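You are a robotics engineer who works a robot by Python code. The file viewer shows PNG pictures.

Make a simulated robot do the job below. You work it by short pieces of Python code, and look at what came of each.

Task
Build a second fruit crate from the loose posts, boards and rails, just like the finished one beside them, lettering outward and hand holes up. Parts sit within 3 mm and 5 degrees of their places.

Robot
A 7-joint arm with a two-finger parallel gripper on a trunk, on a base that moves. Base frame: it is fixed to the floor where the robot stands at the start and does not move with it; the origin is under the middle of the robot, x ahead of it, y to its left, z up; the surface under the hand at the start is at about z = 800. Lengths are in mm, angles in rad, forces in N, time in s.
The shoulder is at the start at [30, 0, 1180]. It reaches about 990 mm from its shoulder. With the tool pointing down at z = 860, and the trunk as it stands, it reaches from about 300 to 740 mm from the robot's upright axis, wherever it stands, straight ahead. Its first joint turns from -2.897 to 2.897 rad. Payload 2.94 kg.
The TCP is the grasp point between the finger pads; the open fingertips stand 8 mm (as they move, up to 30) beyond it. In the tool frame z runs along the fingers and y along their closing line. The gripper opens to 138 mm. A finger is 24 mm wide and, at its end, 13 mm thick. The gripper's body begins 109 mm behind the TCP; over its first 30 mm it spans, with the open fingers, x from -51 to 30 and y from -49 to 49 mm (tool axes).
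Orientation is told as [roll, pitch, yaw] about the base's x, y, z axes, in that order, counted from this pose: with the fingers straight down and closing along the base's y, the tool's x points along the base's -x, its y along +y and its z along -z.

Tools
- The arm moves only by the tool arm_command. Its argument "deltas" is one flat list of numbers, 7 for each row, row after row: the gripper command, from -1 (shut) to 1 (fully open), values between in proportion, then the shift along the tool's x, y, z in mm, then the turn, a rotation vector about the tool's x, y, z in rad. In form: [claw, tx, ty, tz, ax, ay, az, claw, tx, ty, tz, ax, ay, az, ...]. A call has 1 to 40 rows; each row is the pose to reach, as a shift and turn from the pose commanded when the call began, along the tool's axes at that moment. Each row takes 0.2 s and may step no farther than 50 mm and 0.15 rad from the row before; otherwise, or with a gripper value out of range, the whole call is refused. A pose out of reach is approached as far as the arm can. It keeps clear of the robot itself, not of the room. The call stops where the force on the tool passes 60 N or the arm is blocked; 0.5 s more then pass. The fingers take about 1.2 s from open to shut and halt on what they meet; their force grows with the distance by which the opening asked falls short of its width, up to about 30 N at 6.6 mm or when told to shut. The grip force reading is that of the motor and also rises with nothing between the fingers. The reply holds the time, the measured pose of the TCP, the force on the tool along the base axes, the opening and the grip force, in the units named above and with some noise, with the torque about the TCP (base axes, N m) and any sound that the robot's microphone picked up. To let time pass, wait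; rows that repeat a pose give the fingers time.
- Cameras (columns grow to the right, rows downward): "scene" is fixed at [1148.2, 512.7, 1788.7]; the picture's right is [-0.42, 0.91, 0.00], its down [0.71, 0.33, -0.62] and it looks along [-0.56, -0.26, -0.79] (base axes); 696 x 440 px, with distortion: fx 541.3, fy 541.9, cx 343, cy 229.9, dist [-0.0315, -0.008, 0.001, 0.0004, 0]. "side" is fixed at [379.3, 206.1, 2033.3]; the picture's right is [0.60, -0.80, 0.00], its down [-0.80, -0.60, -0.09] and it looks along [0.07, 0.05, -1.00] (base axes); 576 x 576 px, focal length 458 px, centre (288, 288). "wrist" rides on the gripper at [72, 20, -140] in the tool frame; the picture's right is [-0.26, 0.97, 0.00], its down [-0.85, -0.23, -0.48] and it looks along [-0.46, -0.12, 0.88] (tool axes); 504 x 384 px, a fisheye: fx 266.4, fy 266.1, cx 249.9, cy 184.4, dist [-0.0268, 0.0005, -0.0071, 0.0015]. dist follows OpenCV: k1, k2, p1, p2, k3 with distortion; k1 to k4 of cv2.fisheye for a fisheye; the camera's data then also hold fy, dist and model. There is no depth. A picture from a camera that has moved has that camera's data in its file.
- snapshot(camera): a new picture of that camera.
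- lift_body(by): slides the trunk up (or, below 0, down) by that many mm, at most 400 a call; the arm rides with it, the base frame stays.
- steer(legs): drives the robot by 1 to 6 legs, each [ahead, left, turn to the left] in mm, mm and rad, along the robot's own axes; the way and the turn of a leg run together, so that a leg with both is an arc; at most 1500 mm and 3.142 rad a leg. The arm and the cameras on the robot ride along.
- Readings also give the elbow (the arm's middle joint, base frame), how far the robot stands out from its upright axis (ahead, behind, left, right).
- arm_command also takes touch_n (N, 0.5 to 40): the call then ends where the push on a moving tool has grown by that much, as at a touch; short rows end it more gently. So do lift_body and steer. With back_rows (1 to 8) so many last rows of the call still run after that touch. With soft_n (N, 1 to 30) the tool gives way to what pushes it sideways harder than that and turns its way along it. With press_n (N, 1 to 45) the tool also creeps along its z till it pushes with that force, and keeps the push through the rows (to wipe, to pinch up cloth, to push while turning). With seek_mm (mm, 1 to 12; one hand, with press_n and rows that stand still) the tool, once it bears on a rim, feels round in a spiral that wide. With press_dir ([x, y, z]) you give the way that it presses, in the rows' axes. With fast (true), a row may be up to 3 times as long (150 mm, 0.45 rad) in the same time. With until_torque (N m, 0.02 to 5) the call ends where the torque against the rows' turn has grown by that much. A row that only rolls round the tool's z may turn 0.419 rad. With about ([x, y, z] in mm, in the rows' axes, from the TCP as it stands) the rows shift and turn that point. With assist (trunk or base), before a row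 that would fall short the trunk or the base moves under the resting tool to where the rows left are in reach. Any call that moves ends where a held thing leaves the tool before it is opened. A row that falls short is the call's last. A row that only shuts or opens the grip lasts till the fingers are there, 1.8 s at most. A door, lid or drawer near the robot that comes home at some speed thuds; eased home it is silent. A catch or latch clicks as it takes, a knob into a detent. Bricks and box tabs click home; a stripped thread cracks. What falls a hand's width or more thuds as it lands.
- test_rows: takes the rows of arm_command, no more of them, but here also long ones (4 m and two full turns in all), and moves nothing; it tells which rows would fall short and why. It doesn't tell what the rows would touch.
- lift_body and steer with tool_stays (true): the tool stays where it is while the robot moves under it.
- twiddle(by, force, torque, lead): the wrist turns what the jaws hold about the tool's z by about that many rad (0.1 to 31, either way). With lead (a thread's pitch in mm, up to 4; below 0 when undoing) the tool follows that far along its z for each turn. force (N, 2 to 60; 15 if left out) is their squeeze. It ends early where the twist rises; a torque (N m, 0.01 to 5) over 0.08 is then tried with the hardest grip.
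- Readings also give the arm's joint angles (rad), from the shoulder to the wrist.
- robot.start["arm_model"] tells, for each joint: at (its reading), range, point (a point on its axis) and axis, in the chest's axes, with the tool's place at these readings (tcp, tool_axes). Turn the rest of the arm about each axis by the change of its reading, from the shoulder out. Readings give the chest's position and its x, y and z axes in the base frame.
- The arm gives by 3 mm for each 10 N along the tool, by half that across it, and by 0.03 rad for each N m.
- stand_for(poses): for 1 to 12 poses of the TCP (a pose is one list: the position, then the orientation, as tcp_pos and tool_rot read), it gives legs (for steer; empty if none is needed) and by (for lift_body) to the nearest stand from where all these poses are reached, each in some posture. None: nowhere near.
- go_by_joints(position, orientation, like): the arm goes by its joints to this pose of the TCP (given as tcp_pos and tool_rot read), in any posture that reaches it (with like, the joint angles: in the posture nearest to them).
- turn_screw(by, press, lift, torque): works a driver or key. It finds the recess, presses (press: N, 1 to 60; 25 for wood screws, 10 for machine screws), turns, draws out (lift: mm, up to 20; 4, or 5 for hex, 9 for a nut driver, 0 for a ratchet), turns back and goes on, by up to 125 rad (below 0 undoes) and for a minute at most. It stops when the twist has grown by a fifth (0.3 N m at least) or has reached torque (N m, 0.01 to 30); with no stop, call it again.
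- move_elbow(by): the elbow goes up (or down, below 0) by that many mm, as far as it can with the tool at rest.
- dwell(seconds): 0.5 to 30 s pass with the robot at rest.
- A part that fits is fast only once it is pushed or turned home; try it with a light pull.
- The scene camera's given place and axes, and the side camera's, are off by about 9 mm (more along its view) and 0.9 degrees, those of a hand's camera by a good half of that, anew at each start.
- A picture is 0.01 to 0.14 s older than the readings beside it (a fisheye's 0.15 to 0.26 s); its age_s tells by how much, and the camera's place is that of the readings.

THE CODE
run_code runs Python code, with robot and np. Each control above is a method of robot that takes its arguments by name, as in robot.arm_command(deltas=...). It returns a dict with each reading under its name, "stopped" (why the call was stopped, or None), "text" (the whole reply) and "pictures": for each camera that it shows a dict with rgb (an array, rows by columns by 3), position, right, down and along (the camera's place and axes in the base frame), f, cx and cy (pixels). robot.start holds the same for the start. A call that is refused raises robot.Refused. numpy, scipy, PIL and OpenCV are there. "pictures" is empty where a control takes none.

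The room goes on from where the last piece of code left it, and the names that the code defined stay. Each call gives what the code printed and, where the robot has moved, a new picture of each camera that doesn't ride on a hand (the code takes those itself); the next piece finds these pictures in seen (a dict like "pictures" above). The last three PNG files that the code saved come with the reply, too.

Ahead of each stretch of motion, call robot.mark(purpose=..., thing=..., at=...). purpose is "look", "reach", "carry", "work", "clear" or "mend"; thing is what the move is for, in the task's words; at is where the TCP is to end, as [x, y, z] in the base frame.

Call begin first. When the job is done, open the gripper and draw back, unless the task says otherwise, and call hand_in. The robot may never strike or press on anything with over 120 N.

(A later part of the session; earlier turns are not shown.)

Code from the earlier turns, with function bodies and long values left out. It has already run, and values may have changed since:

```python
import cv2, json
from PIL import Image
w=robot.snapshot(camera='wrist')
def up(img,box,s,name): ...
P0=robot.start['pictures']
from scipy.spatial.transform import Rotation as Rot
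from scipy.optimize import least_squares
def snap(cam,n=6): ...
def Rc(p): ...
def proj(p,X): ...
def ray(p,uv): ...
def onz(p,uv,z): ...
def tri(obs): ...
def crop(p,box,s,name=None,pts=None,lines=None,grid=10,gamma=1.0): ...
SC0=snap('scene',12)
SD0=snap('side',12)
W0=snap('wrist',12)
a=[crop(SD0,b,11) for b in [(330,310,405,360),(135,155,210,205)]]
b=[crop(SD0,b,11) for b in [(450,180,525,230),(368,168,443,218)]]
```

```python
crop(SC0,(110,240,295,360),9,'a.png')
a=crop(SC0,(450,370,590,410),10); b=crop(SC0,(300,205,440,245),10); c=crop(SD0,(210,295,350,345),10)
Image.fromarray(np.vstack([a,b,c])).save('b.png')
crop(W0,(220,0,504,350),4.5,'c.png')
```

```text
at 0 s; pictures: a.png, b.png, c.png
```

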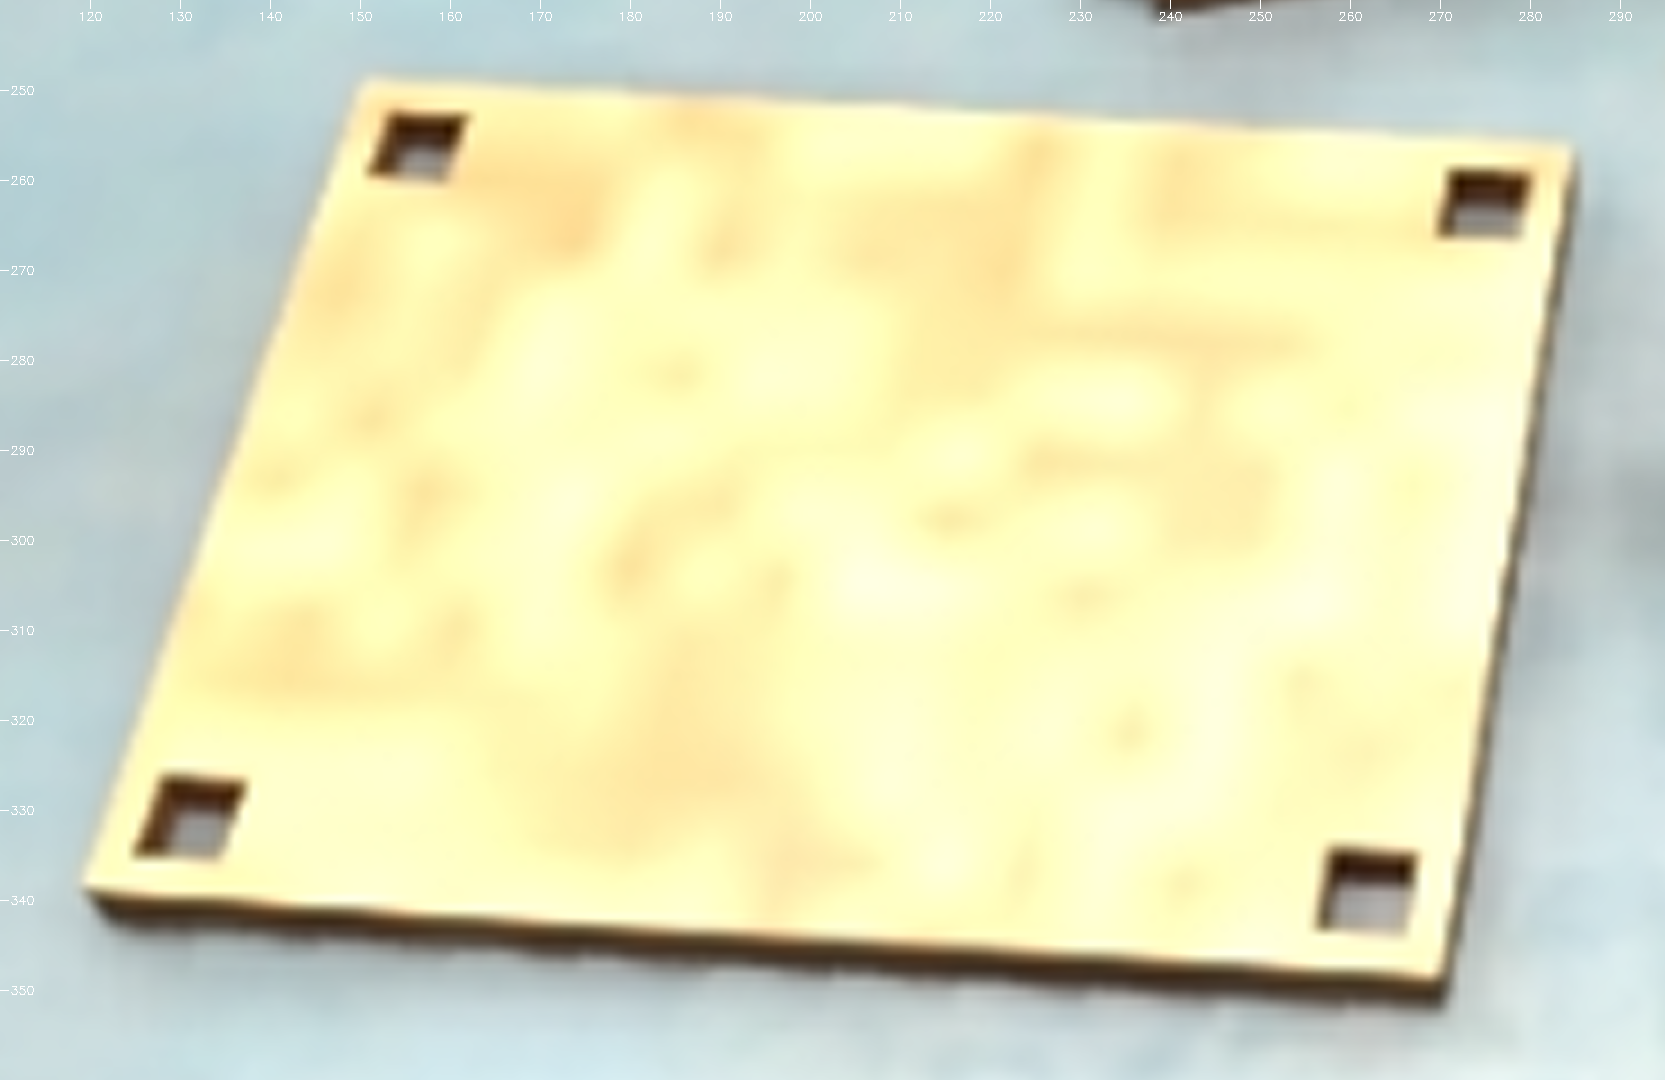

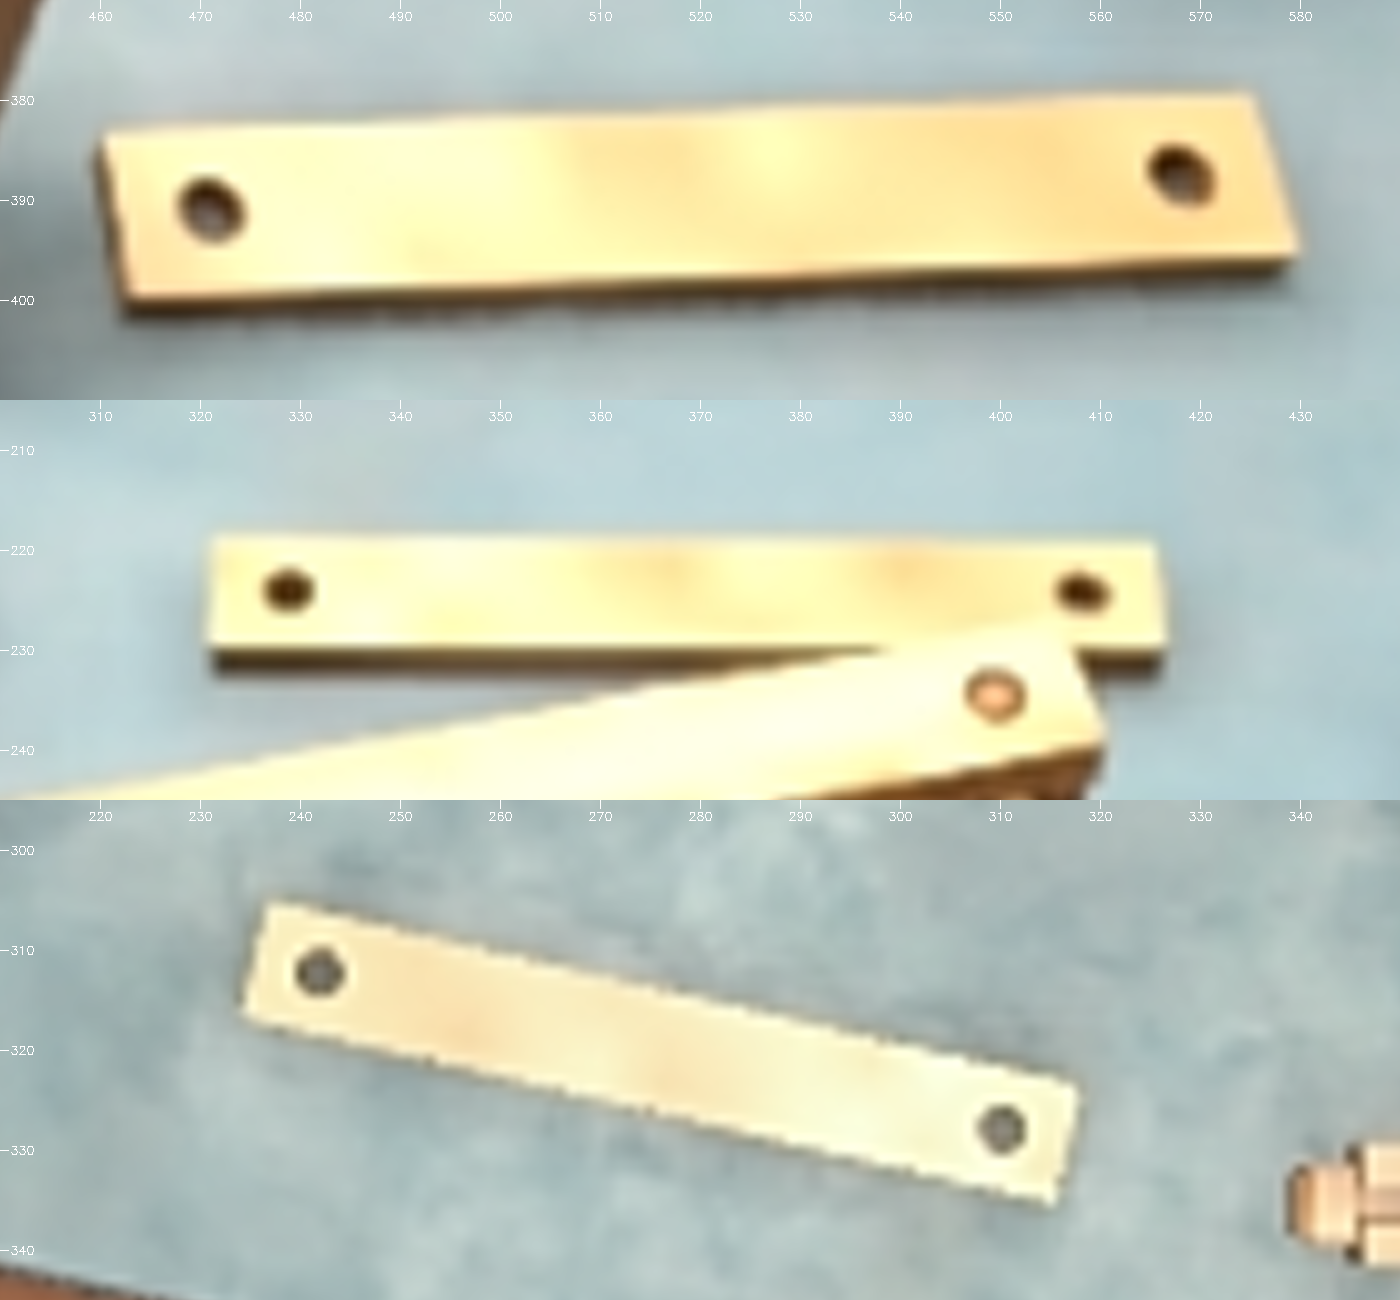

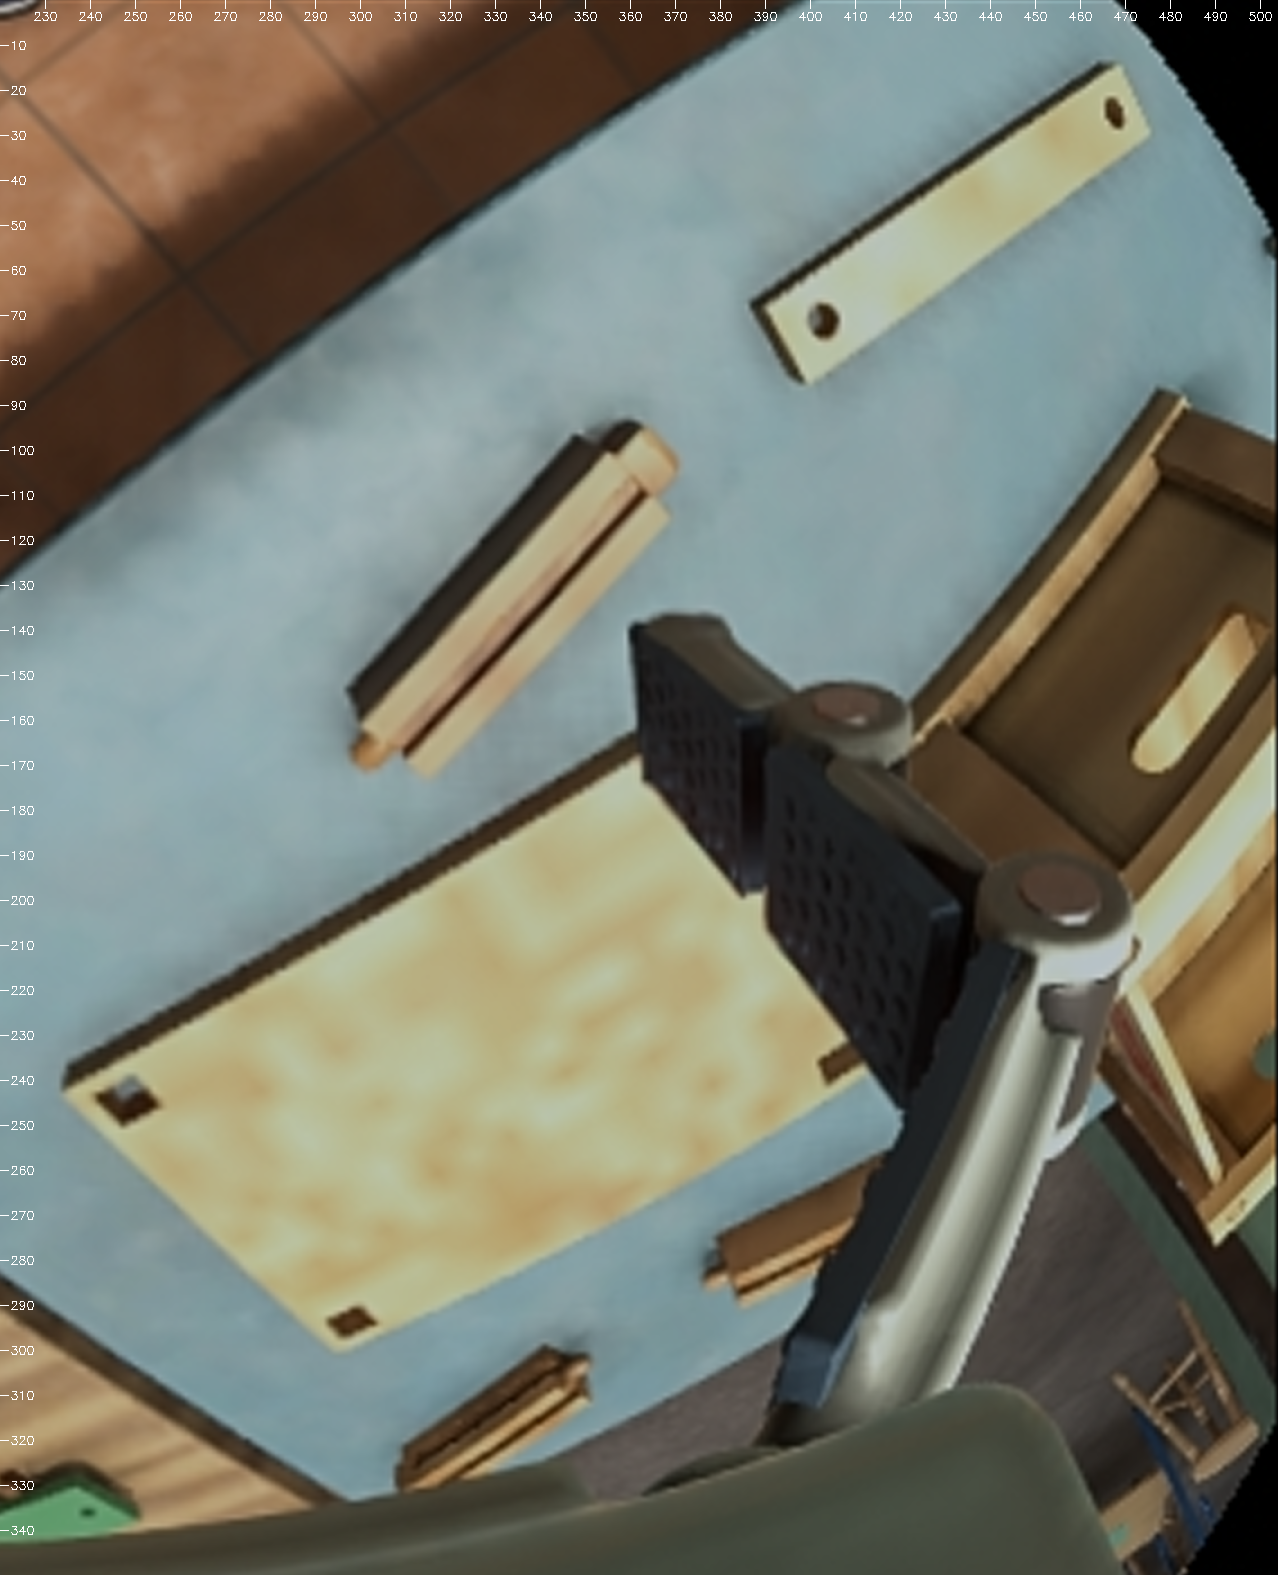

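```python
OBS={ # name: {cam:uv}
'hNR':dict(sc=(156.5,256.4),sd=(459,324),w0=(248.4,244.5)),
'hNL':dict(sc=(274.9,262.6),sd=(362.6,296)),
'hFL':dict(sc=(261.9,339),sd=(380.9,230)),
'hFR':dict(sc=(131,330.8),sd=(476.3,257.6),w0=(298,293.7)),
'cNR':dict(sc=(150.2,248.4),sd=(464.4,333.2),w0=(233.6,241.8)),
'cNL':dict(sc=(285,256),sd=(353.4,300.7)),
'cFL':dict(sc=(270.4,348.5),sd=(375.7,221.2)),
'cFR':dict(sc=(118.9,338.6),sd=(484.9,252.6),w0=(295,300.8)),
'r1R':dict(sc=(328.9,224),sd=(310.2,327.9),w0=(403,71.1)),
'r1L':dict(sc=(408.3,224.2),sd=(242,312.2),w0=(467.6,24.9)),
'r2R':dict(sc=(471.1,390.9),sd=(244.7,160.8)),
'r2L':dict(sc=(568.1,387.5),sd=(178.1,148.2)),
'pNR':dict(sc=(307.1,251.1),sd=(345,257)),
'pNL':dict(sc=(399.5,234.5),sd=(267.1,257.2)),
'pFL':dict(sc=(445.3,355.4),sd=(267.1,149)),
'pFR':dict(sc=(337.6,379),sd=(343.4,148.9),w0=(494.7,270.5)),
'L1R':dict(sc=(452.8,205),sd=(208.7,288.2)),'L1L':dict(sc=(567.3,204.6),sd=(108.8,266.9)),
'L2R':dict(sc=(456.7,227.4),sd=(214.7,263.4)),'L2L':dict(sc=(575.6,227.2),sd=(115.5,242)),
'S1R':dict(sc=(481.2,251.3),sd=(204.5,235.6)),'S1L':dict(sc=(564.7,251),sd=(137.4,221.2)),
'S2R':dict(sc=(486.3,277.4),sd=(210.7,211.2)),'S2L':dict(sc=(573.2,276.8),sd=(143.2,197)),
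}
CAM0=dict(sc=SC0,sd=SD0,w0=W0)
def adj(p,d):
    # d: translation (cam axes) and rotation vector (cam axes)
    R=Rc(p); q=dict(p); q['position']=p['position']+R.T@d[:3]
    R2=Rot.from_rotvec(d[3:6]).as_matrix().T@R
    q['right'],q['down'],q['along']=R2; return q
names=list(OBS)
X0=np.array([tri([(CAM0[c],np.array(uv)) for c,uv in OBS[n].items()])[0] for n in names])
for n,x in zip(names,X0): print(n,x,tri([(CAM0[c],np.array(uv)) for c,uv in OBS[n].items()])[1])
def res(v):
    cams=dict(sc=adj(SC0,v[:6]),sd=adj(SD0,v[6:12]),w0=adj(W0,v[12:18]))
    X=dict(zip(names,v[18:].reshape(-1,3))); r=[]
    for n in names:
        for c,uv in OBS[n].items(): r+=list((proj(cams[c],X[n])[0]-uv)/0.3)
    for i,s in enumerate([1,1,0.55]):
        r+=list(v[6*i:6*i+3]/(np.array([4,4,7])*s))+list(v[6*i+3:6*i+6]/(0.009*s))
    for g in (['hNR','hNL','hFL','hFR','cNR','cNL','cFL','cFR'],['r1R','r1L','r2R','r2L'],['pNR','pNL','pFL','pFR'],['L1R','L1L','L2R','L2L','S1R','S1L','S2R','S2L']):
        z=np.array([X[n][2] for n in g]); r+=list((z-z.mean())/0.3)
    r.append((X['hNR'][2]-X['r1R'][2]-2)/3)
    r.append((X['hNR'][2]-812)/4)
    return np.array(r)
s=least_squares(res,np.r_[np.zeros(18),X0.ravel()],x_scale=np.r_[np.tile([1,1,1,.001,.001,.001],3),np.ones(X0.size)])
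print(s.cost, s.x[:18].reshape(3,6)*[1,1,1,57.3,57.3,57.3])
PT=dict(zip(names,s.x[18:].reshape(-1,3)))
DSC,DSD,DW=s.x[:6].copy(),s.x[6:12].copy(),s.x[12:18].copy()
for n in names: print(n,PT[n])
def dist(a,b): 
    d=PT[a]-PT[b]; return round(np.linalg.norm(d),1), round(np.degrees(np.arctan2(d[1],d[0])),1)
for a,b in [('hNL','hNR'),('hFL','hFR'),('hFL','hNL'),('hFR','hNR'),('cNL','cNR'),('cFL','cNL'),('r1L','r1R'),('r2L','r2R'),('pNL','pNR'),('pFL','pFR'),('pFL','pNL'),('pFR','pNR'),('L1L','L1R'),('L2L','L2R'),('S1L','S1R'),('S2L','S2R')]: print(a,b,dist(a,b))
```

```text
hNR [ 679.36 -160.12  791.11] [array([ 4.4, -0.6]), array([ 4.1, -1.6]), array([-1.2, -1.5])]
hNL [579.55  90.   784.49] [array([4.2, 0.3]), array([3.4, 0.6])]
hFL [757.06 158.4  786.72] [array([4.1, 0.3]), array([3. , 0.5])]
hFR [855.23 -90.19 798.52] [array([ 4.8, -1.6]), array([ 3.7, -2.5]), array([-1.5, -1.3])]
cNR [ 667.27 -186.67  790.08] [array([ 4.6, -0.2]), array([ 4. , -1.2]), array([-1.3, -1.1])]
cNL [554.07 102.28 784.89] [array([4.3, 0.3]), array([3.5, 0.7])]
cFL [768.23 184.49 787.17] [array([4.1, 0.2]), array([3. , 0.5])]
cFR [ 880.22 -100.86  799.57] [array([ 4.8, -1.6]), array([ 3.7, -2.5]), array([-1.3, -1.3])]
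r1R [424.41 157.95 795.4 ] [array([ 6.9, -2.9]), array([ 2.2, -0.7]), array([-5.1,  4.4])]
r1L [346.65 328.18 802.86] [array([ 7.1, -4.7]), array([2.3, 0. ]), array([-3.9,  4.8])]
r2R [684.99 576.44 791.23] [array([4.6, 0. ]), array([2.9, 1.1])]
r2L [601.18 745.21 793.32] [array([ 5.2, -0.1]), array([3.2, 1.5])]
pNR [608.29 193.51 925.2 ] [array([4.3, 0.3]), array([3.4, 0.7])]
pNL [493.22 344.19 926.48] [array([ 4.6, -0. ]), array([3.7, 1. ])]
pFL [707.9  508.98 931.23] [array([4.3, 0. ]), array([2.8, 1. ])]
pFR [821.92 362.09 949.47] [array([ 5.9, -4.7]), array([ 2.3, -3. ]), array([-2.9, -0.2])]
L1R [347.13 415.39 899.26] [array([ 4.9, -0.3]), array([4.1, 1.3])]
L1L [240.22 643.75 902.07] [array([ 5.9, -0.8]), array([4.9, 1.8])]
L2R [404.91 441.59 900.94] [array([ 4.9, -0.2]), array([3.9, 1.3])]
L2L [298.62 670.34 903.36] [array([ 5.6, -0.7]), array([4.4, 1.7])]
S1R [444.67 505.03 902.45] [array([ 4.8, -0.3]), array([3.6, 1.3])]
S1L [372.39 660.19 904.09] [array([ 5.3, -0.5]), array([4. , 1.7])]
S2R [502.76 531.02 903.56] [array([ 4.6, -0.2]), array([3.4, 1.3])]
S2L [429.33 687.06 904.86] [array([ 5.4, -0.5]), array([3.9, 1.7])]
17.429797426214858 [[-0.8  -5.21 -0.04  0.8   0.77  0.09]
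 [ 1.23 -0.61 -6.27 -0.42  0.09 -0.33]
 [ 1.11 -0.22  3.92  0.07 -0.69 -0.48]]
hNR [ 663.7  -156.98  810.74]
hNL [567.6   93.   810.77]
hFL [742.85 160.06 810.73]
hFR [838.36 -90.35 810.69]
cNR [ 651.67 -182.36  810.74]
cNL [542.38 104.97 810.79]
cFL [753.94 185.7  810.73]
cFR [ 863.25 -101.04  810.8 ]
r1R [414.56 153.33 807.99]
r1L [336.68 324.   808.01]
r2R [672.   573.12 808.06]
r2L [588.81 741.49 808.06]
pNR [597.28 194.73 947.24]
pNL [483.37 343.51 947.26]
pFL [696.1  506.48 947.25]
pFR [810.38 357.69 947.33]
L1R [338.62 414.19 921.41]
L1L [231.66 641.24 921.42]
L2R [395.52 440.07 921.44]
L2L [289.42 667.78 921.44]
S1R [434.73 503.02 921.44]
S1L [362.65 657.57 921.44]
S2R [492.25 528.78 921.44]
S2L [419.25 684.17 921.42]
hNL hNR (np.float64(267.8), np.float64(111.0))
hFL hFR (np.float64(268.0), np.float64(110.9))
hFL hNL (np.float64(187.6), np.float64(20.9))
hFR hNR (np.float64(186.9), np.float64(20.9))
cNL cNR (np.float64(307.4), np.float64(110.8))
cFL cNL (np.float64(226.4), np.float64(20.9))
r1L r1R (np.float64(187.6), np.float64(114.5))
r2L r2R (np.float64(187.8), np.float64(116.3))
pNL pNR (np.float64(187.4), np.float64(127.4))
pFL pFR (np.float64(187.6), np.float64(127.5))
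pFL pNL (np.float64(268.0), np.float64(37.5))
pFR pNR (np.float64(268.3), np.float64(37.4))
L1L L1R (np.float64(251.0), np.float64(115.2))
L2L L2R (np.float64(251.2), np.float64(115.0))
S1L S1R (np.float64(170.5), np.float64(115.0))
S2L S2R (np.float64(171.7), np.float64(115.2))
at 0 s; pictures: none, as the robot has not moved
```

```python
SC=adj(SC0,DSC); SD=adj(SD0,DSD); Wc=adj(W0,DW)
a25=np.radians(25); TU=np.array([np.cos(a25),np.sin(a25),0]); TV=np.array([-np.sin(a25),np.cos(a25),0]); Z=np.array([0,0,1.])
def tuv(X): X=np.atleast_2d(X); return np.stack([X@TU,X@TV,X[:,2]],1)
print('table',tuv(onz(SD,[(147.5,101),(93.5,316),(494.5,403),(531.5,182.5)],799)), tuv(onz(SC,[(120.5,200),(561.5,198)],799)))
posts={'A':[(346.4,329.2),(391.8,329.2),(392,341.6),(346.4,341.6)],
'B':[(192,181.2),(151.5,163),(147,173.7),(187,191.8)],
'C':[(509.3,194.3),(465.3,197.7),(466,209.8),(510.5,206)],
'D':[(388,176.6),(428.7,193.7),(424,204.7),(383.3,187.5)]}
for k,v in posts.items():
    q=onz(SD,v,831); f=(q[0]+q[3]-q[1]-q[2])/2
    print(k,q.mean(0),tuv(q.mean(0)),np.linalg.norm(f),np.linalg.norm(q[0]+q[1]-q[2]-q[3])/2,np.degrees(np.arctan2(f[1],f[0])))
for n in PT: print(n,tuv(PT[n]))
crop(SD0,(140,350,500,576),4,'a.png')
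crop(SC0,(160,0,460,215),5,'b.png')
```

```text
table [[ 965.12  542.14  799.  ]
 [ 348.12  541.72  799.  ]
 [ 349.71 -557.49  799.  ]
 [ 963.31 -552.79  799.  ]] [[ 354.38 -551.87  799.  ]
 [ 350.54  545.05  799.  ]]
A [491.86  19.44 831.  ] [[ 454.   -190.25  831.  ]] 119.41439475929901 32.36570464532024 127.21996045206579
B [507.15 700.5  831.  ] [[755.68 420.54 831.  ]] 120.53236351925506 31.860321671934287 -77.3306068439492
C [972.58 -22.95 831.  ] [[ 871.76 -431.83  831.  ]] 119.92536616851 32.66691735718144 -48.021534787212595
D [864.48 170.63 831.  ] [[ 855.6 -210.7  831. ]] 118.506406197257 32.96877127295908 103.77778744626194
hNR [[ 535.17 -422.76  810.74]]
hNL [[ 553.73 -155.59  810.77]]
hFL [[ 740.9  -168.88  810.73]]
hFR [[ 721.63 -436.19  810.69]]
cNR [[ 513.55 -440.68  810.74]]
cNL [[ 535.93 -134.09  810.79]]
cFL [[ 761.78 -150.33  810.73]]
cFR [[ 739.67 -456.4   810.8 ]]
r1R [[440.51 -36.24 807.99]]
r1L [[442.06 151.36 808.01]]
r2R [[851.26 235.43 808.06]]
r2L [[847.01 423.18 808.06]]
pNR [[623.61 -75.94 947.24]]
pNL [[583.26 107.05 947.26]]
pFL [[844.93 164.84 947.25]]
pFR [[885.62 -18.3  947.33]]
L1R [[481.93 232.28 921.41]]
L1L [[480.96 483.26 921.42]]
L2R [[544.44 231.69 921.44]]
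L2L [[544.52 482.9  921.44]]
S1R [[606.58 272.16 921.44]]
S1L [[606.58 442.7  921.44]]
S2R [[669.61 271.2  921.44]]
S2L [[669.11 442.89 921.42]]
at 0 s; pictures: a.png, b.png
```

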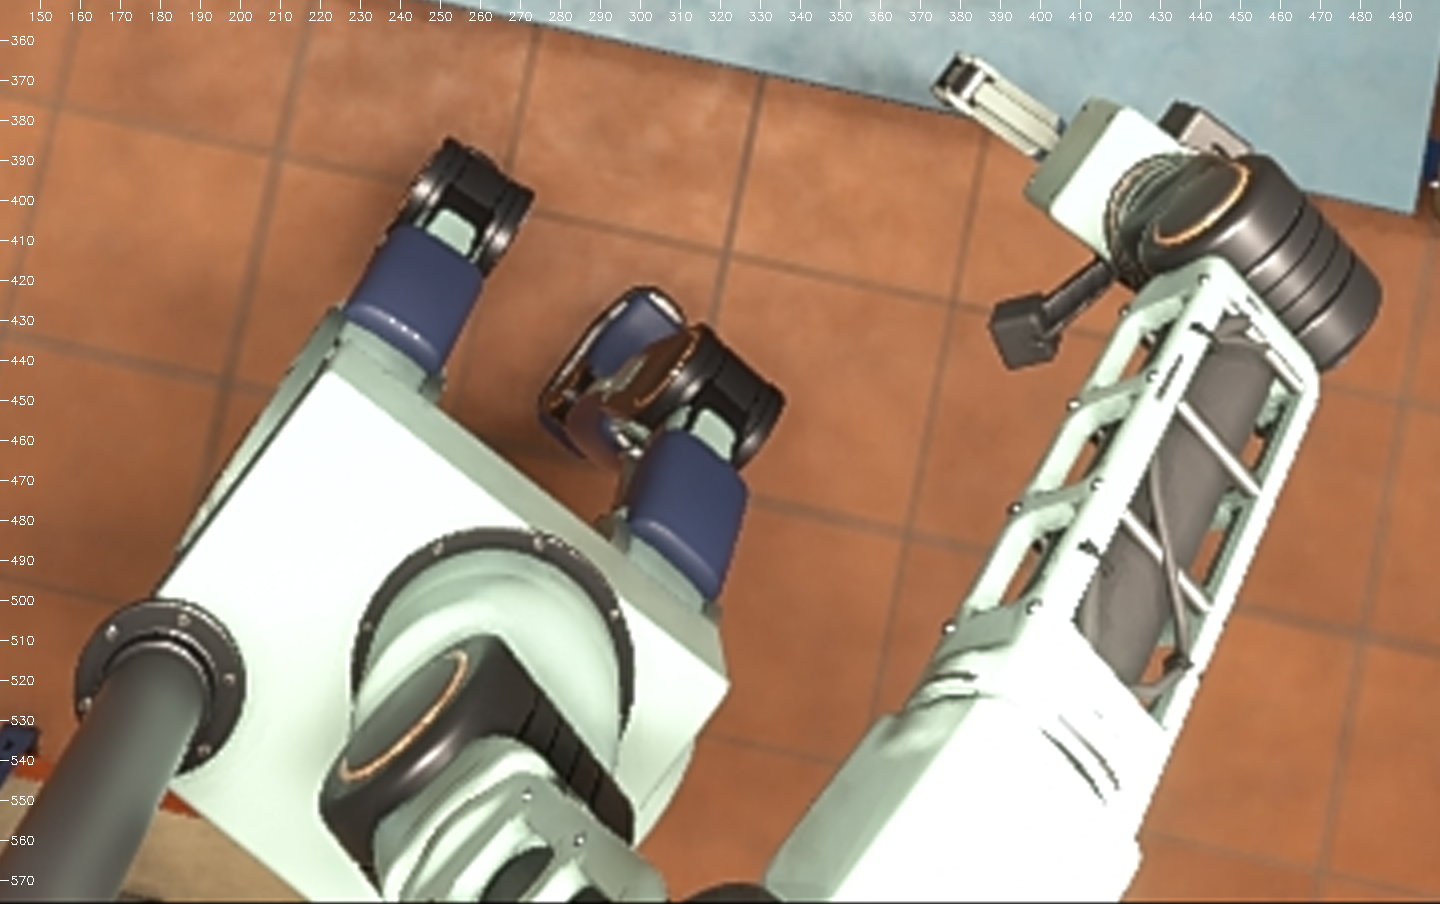

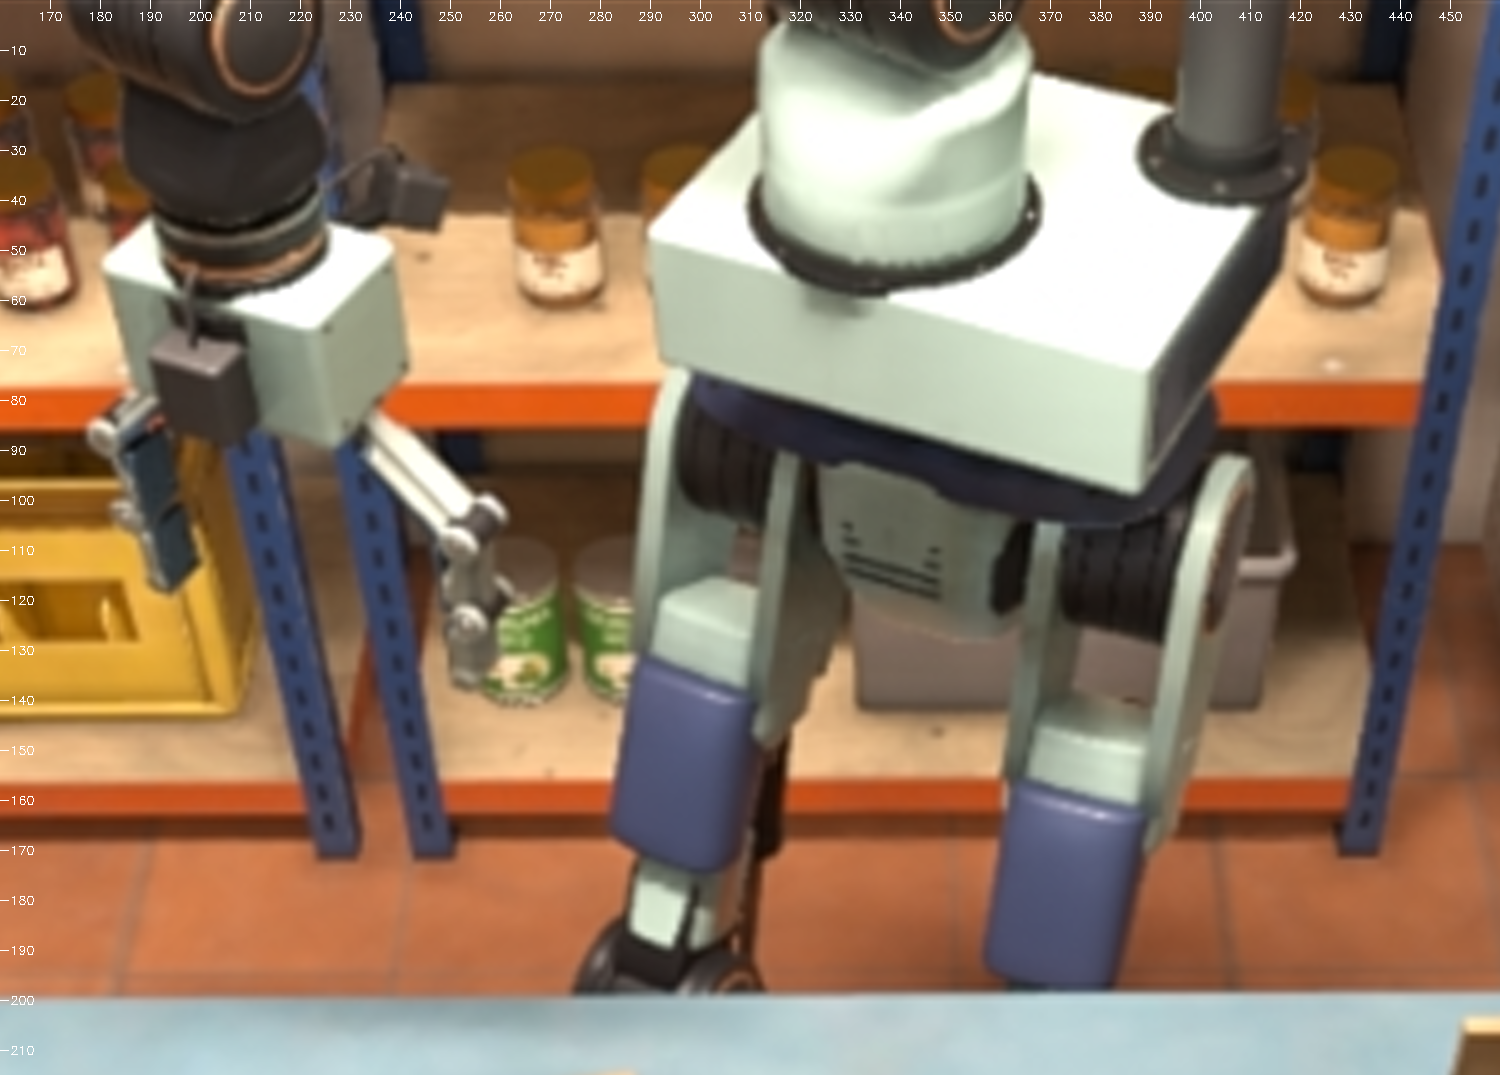

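```python
print('trunk corner L',tri([(SC,np.array((389.5,73.8))),(SD,np.array((223,442.5)))]))
print('trunk corner R',tri([(SC,np.array((290,46))),(SD,np.array((322,521.5)))]))
print('shin pad R bottom',tri([(SC,np.array((293,170))),(SD,np.array((313,460)))]))
print('shin pad L bottom',tri([(SC,np.array((370,197))),(SD,np.array((249,409)))]))
print('knee R',tri([(SC,np.array((293,200))),(SD,np.array((322,445)))]))
print('mast',tri([(SC,np.array((405,31))),(SD,np.array((180,522)))]))
AM=robot.start['arm_model']
R0=np.array([[-1,0,0],[0,1,0],[0,0,-1.]])
def rpy2R(rpy): return Rot.from_euler('xyz',rpy).as_matrix()@R0
def R2rpy(R): return Rot.from_matrix(R@R0.T).as_euler('xyz')
qa=np.array(AM['at']); qr=np.array(AM['range']); qp=np.array(AM['point']); qx=np.array(AM['axis']); qx/=np.linalg.norm(qx,axis=1)[:,None]
def fk(q,full=False):
    R=np.eye(3); t=np.zeros(3); ps=[];axs=[]
    for i in range(7):
        ps.append(R@qp[i]+t); axs.append(R@qx[i])
        Ri=Rot.from_rotvec(qx[i]*(q[i]-qa[i])).as_matrix()
        t=t+R@(qp[i]-Ri@qp[i]); R=R@Ri
    p=R@np.array(AM['tcp'])+t; Rt=R@np.array(AM['tool_axes']).T
    return (p,Rt,np.array(ps),np.array(axs)) if full else (p,Rt)
def hd(a): a=np.radians(a); return np.array([np.cos(a),np.sin(a),0])
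def Rxz(x,z): return np.stack([x,np.cross(z,x),z],1)
def Rpick(f,th,s=1):
    th=np.radians(th); return Rxz(s*(np.cos(th)*f+np.sin(th)*Z),np.sin(th)*f-np.cos(th)*Z)
def Rplace(h,th,s=1):
    t=np.radians(90-th); return Rxz(s*(-np.sin(t)*Z+np.cos(t)*h),-np.cos(t)*Z-np.sin(t)*h)
def Rdown(yaw): return rpy2R([0,0,np.radians(yaw)])
PP={k:(onz(SD,v,831).mean(0),a) for (k,v),a in zip(posts.items(),[127.2,-77.3,-48.0,103.8])}
for k in 'ABCD':
    c,a=PP[k]; p=c-hd(a)*40; R=Rpick(hd(a),45)
    r=robot.stand_for(poses=[list(p)+list(R2rpy(R))]); print(k,r['text'])
print(np.linalg.norm(qp[3]-qp[1]),np.linalg.norm(qp[5]-qp[3]))
qs=qa.copy()
for q4 in [0.035,0.2,0.4,0.6,0.8,1.0]:
    qs[3]=q4; print(q4,np.linalg.norm(fk(qs,True)[2][5]-qp[1]))
```

```text
trunk corner L (array([  98.02,  164.95, 1027.01]), [array([-0.3,  0. ]), array([-0.3, -0.1])])
trunk corner R (array([  96.51, -103.  , 1028.95]), [array([-0.2, -0. ]), array([-0.2, -0.1])])
shin pad R bottom (array([ 106.7 , -110.72,  597.9 ]), [array([2.2, 0.2]), array([2.2, 0.6])])
shin pad L bottom (array([106.24, 143.26, 590.78]), [array([0.5, 0. ]), array([0.5, 0.1])])
knee R (array([ 137.28, -116.84,  488.63]), [array([-1.9, -0.2]), array([-1.8, -0.5])])
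mast (array([ -83.97,  136.84, 1034.06]), [array([-0.3,  0. ]), array([-0.3, -0.1])])
A legs: [[75.0, -75.0, 0.0]]
by: 0.0
B legs: [[-75.0, 900.0, 0.0]]
by: 0.0
C legs: [[225.0, 0.0, 0.0], [0.0, 0.0, 0.262]]
by: -100.0
D legs: [[375.0, 0.0, 0.0], [0.0, 0.0, 0.262]]
by: -400.0
361.65299666945936 351.67145178419014
0.035 711.1220503551625
0.2 713.3190443775687
0.4 709.4790949259592
0.6 698.5516870034069
0.8 680.6460719238981
1.0 655.9412783200926
at 0 s; pictures: scene, side
```

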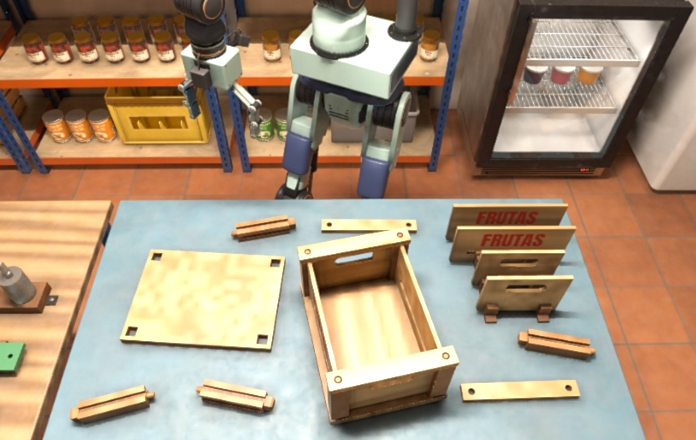

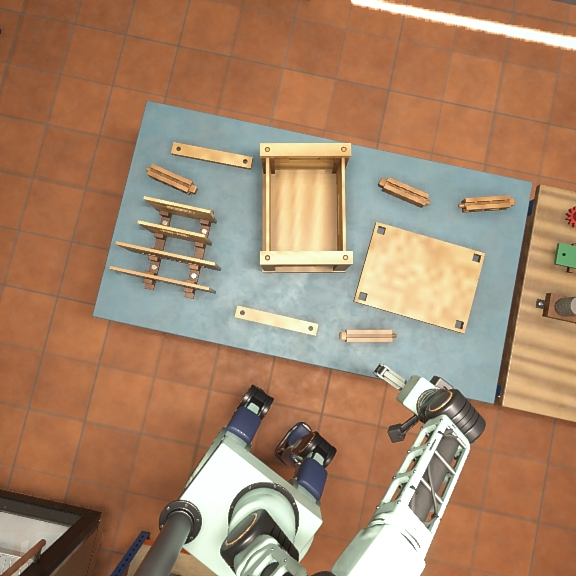

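```python
print('j1 flange',tri([(SC,np.array((339,41.5))),(SD,np.array((263.5,515)))]))
cur_p=np.array(robot.start['tcp_pos']); cur_R=rpy2R(robot.start['tool_rot'])
def rows_to(poses,p0,R0_,g=1):
    out=[]
    for p,R in poses:
        out+=[g]+list(R0_.T@(np.array(p,float)-p0))+list(Rot.from_matrix(R0_.T@R).as_rotvec())
    return [float(x) for x in out]
for z in [780,700,600,500,400]:
    poses=[((450,0,z),Rdown(90))]+[((x,0,z),Rdown(90)) for x in range(400,120,-20)]
    try:
        r=robot.test_rows(deltas=rows_to(poses,cur_p,cur_R)); print(z,r['text'])
    except Exception as e: print(z,e)
```

```text
j1 flange (array([  34.34,    4.49, 1034.83]), [array([0.1, 0. ]), array([0.1, 0. ])])
780 would fall short: row 9, 10, 11, 12, 13, 14, 15 (row 9: joint 4 at its end (1 is at the shoulder); short by 7.0 mm and 0.0 rad; no clear posture reaches the last pose from here; it does with the base -100.0 mm ahead and 0.0 to the left and the trunk moved by -300.0; with assist the robot looks for a place from which the rows are in reach)
700 would fall short: row 11, 12, 13, 14, 15 (row 11: the arm would meet the robot's body; short by 23.0 mm and 0.0 rad; no clear posture reaches the last pose from here; it does with the base -141.0 mm ahead and 141.0 to the left; with assist the robot looks for a place from which the rows are in reach)
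600 would fall short: row 10, 11, 12, 13, 14, 15 (row 10: the arm would meet the robot's body; short by 8.0 mm and 0.0 rad; no clear posture reaches the last pose from here; it does with the base -141.0 mm ahead and 141.0 to the left; with assist the robot looks for a place from which the rows are in reach)
500 would fall short: row 8, 9, 10, 11, 12, 13, 14, 15 (row 8: the arm would meet the robot's body; short by 22.0 mm and 0.0 rad; no clear posture reaches the last pose from here; it does with the base -200.0 mm ahead and 0.0 to the left; with assist the robot looks for a place from which the rows are in reach)
400 would fall short: row 4, 5, 6, 7, 8, 9, 10, 11, 12, 13, 14, 15 (row 4: the arm would meet the robot's body; short by 16.0 mm and 0.0 rad; no clear posture reaches the last pose from here; it does with the base 0.0 mm ahead and 300.0 to the left; with assist the robot looks for a place from which the rows are in reach)
at 0 s; pictures: scene, side
```

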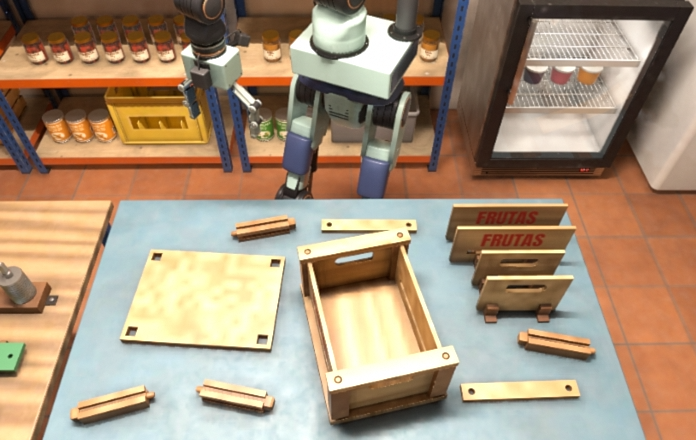

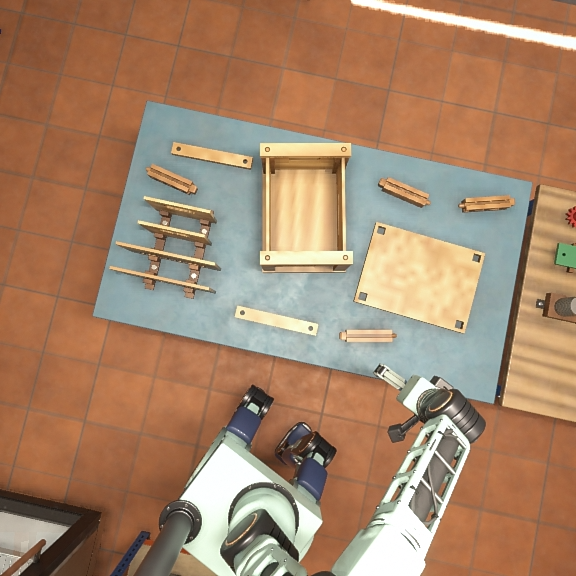

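```python
L=[]
for u,z in [(350,799),(350,0),(400,0),(450,0)]:
    L.append(proj(Wc,[TU*u+TV*v+Z*z for v in np.linspace(-555,545,40)]))
crop(W0,(0,0,420,330),3.6,'a.png',gamma=0.6)
crop(W0,(0,0,420,330),3.6,'b.png',gamma=0.6,lines=L)
print(tuv(onz(Wc,[(212,111),(197,124)],0)))
```

```text
[[ 369.8  -520.1     0.  ]
 [ 368.7  -615.19    0.  ]]
at 0 s; pictures: a.png, b.png
```

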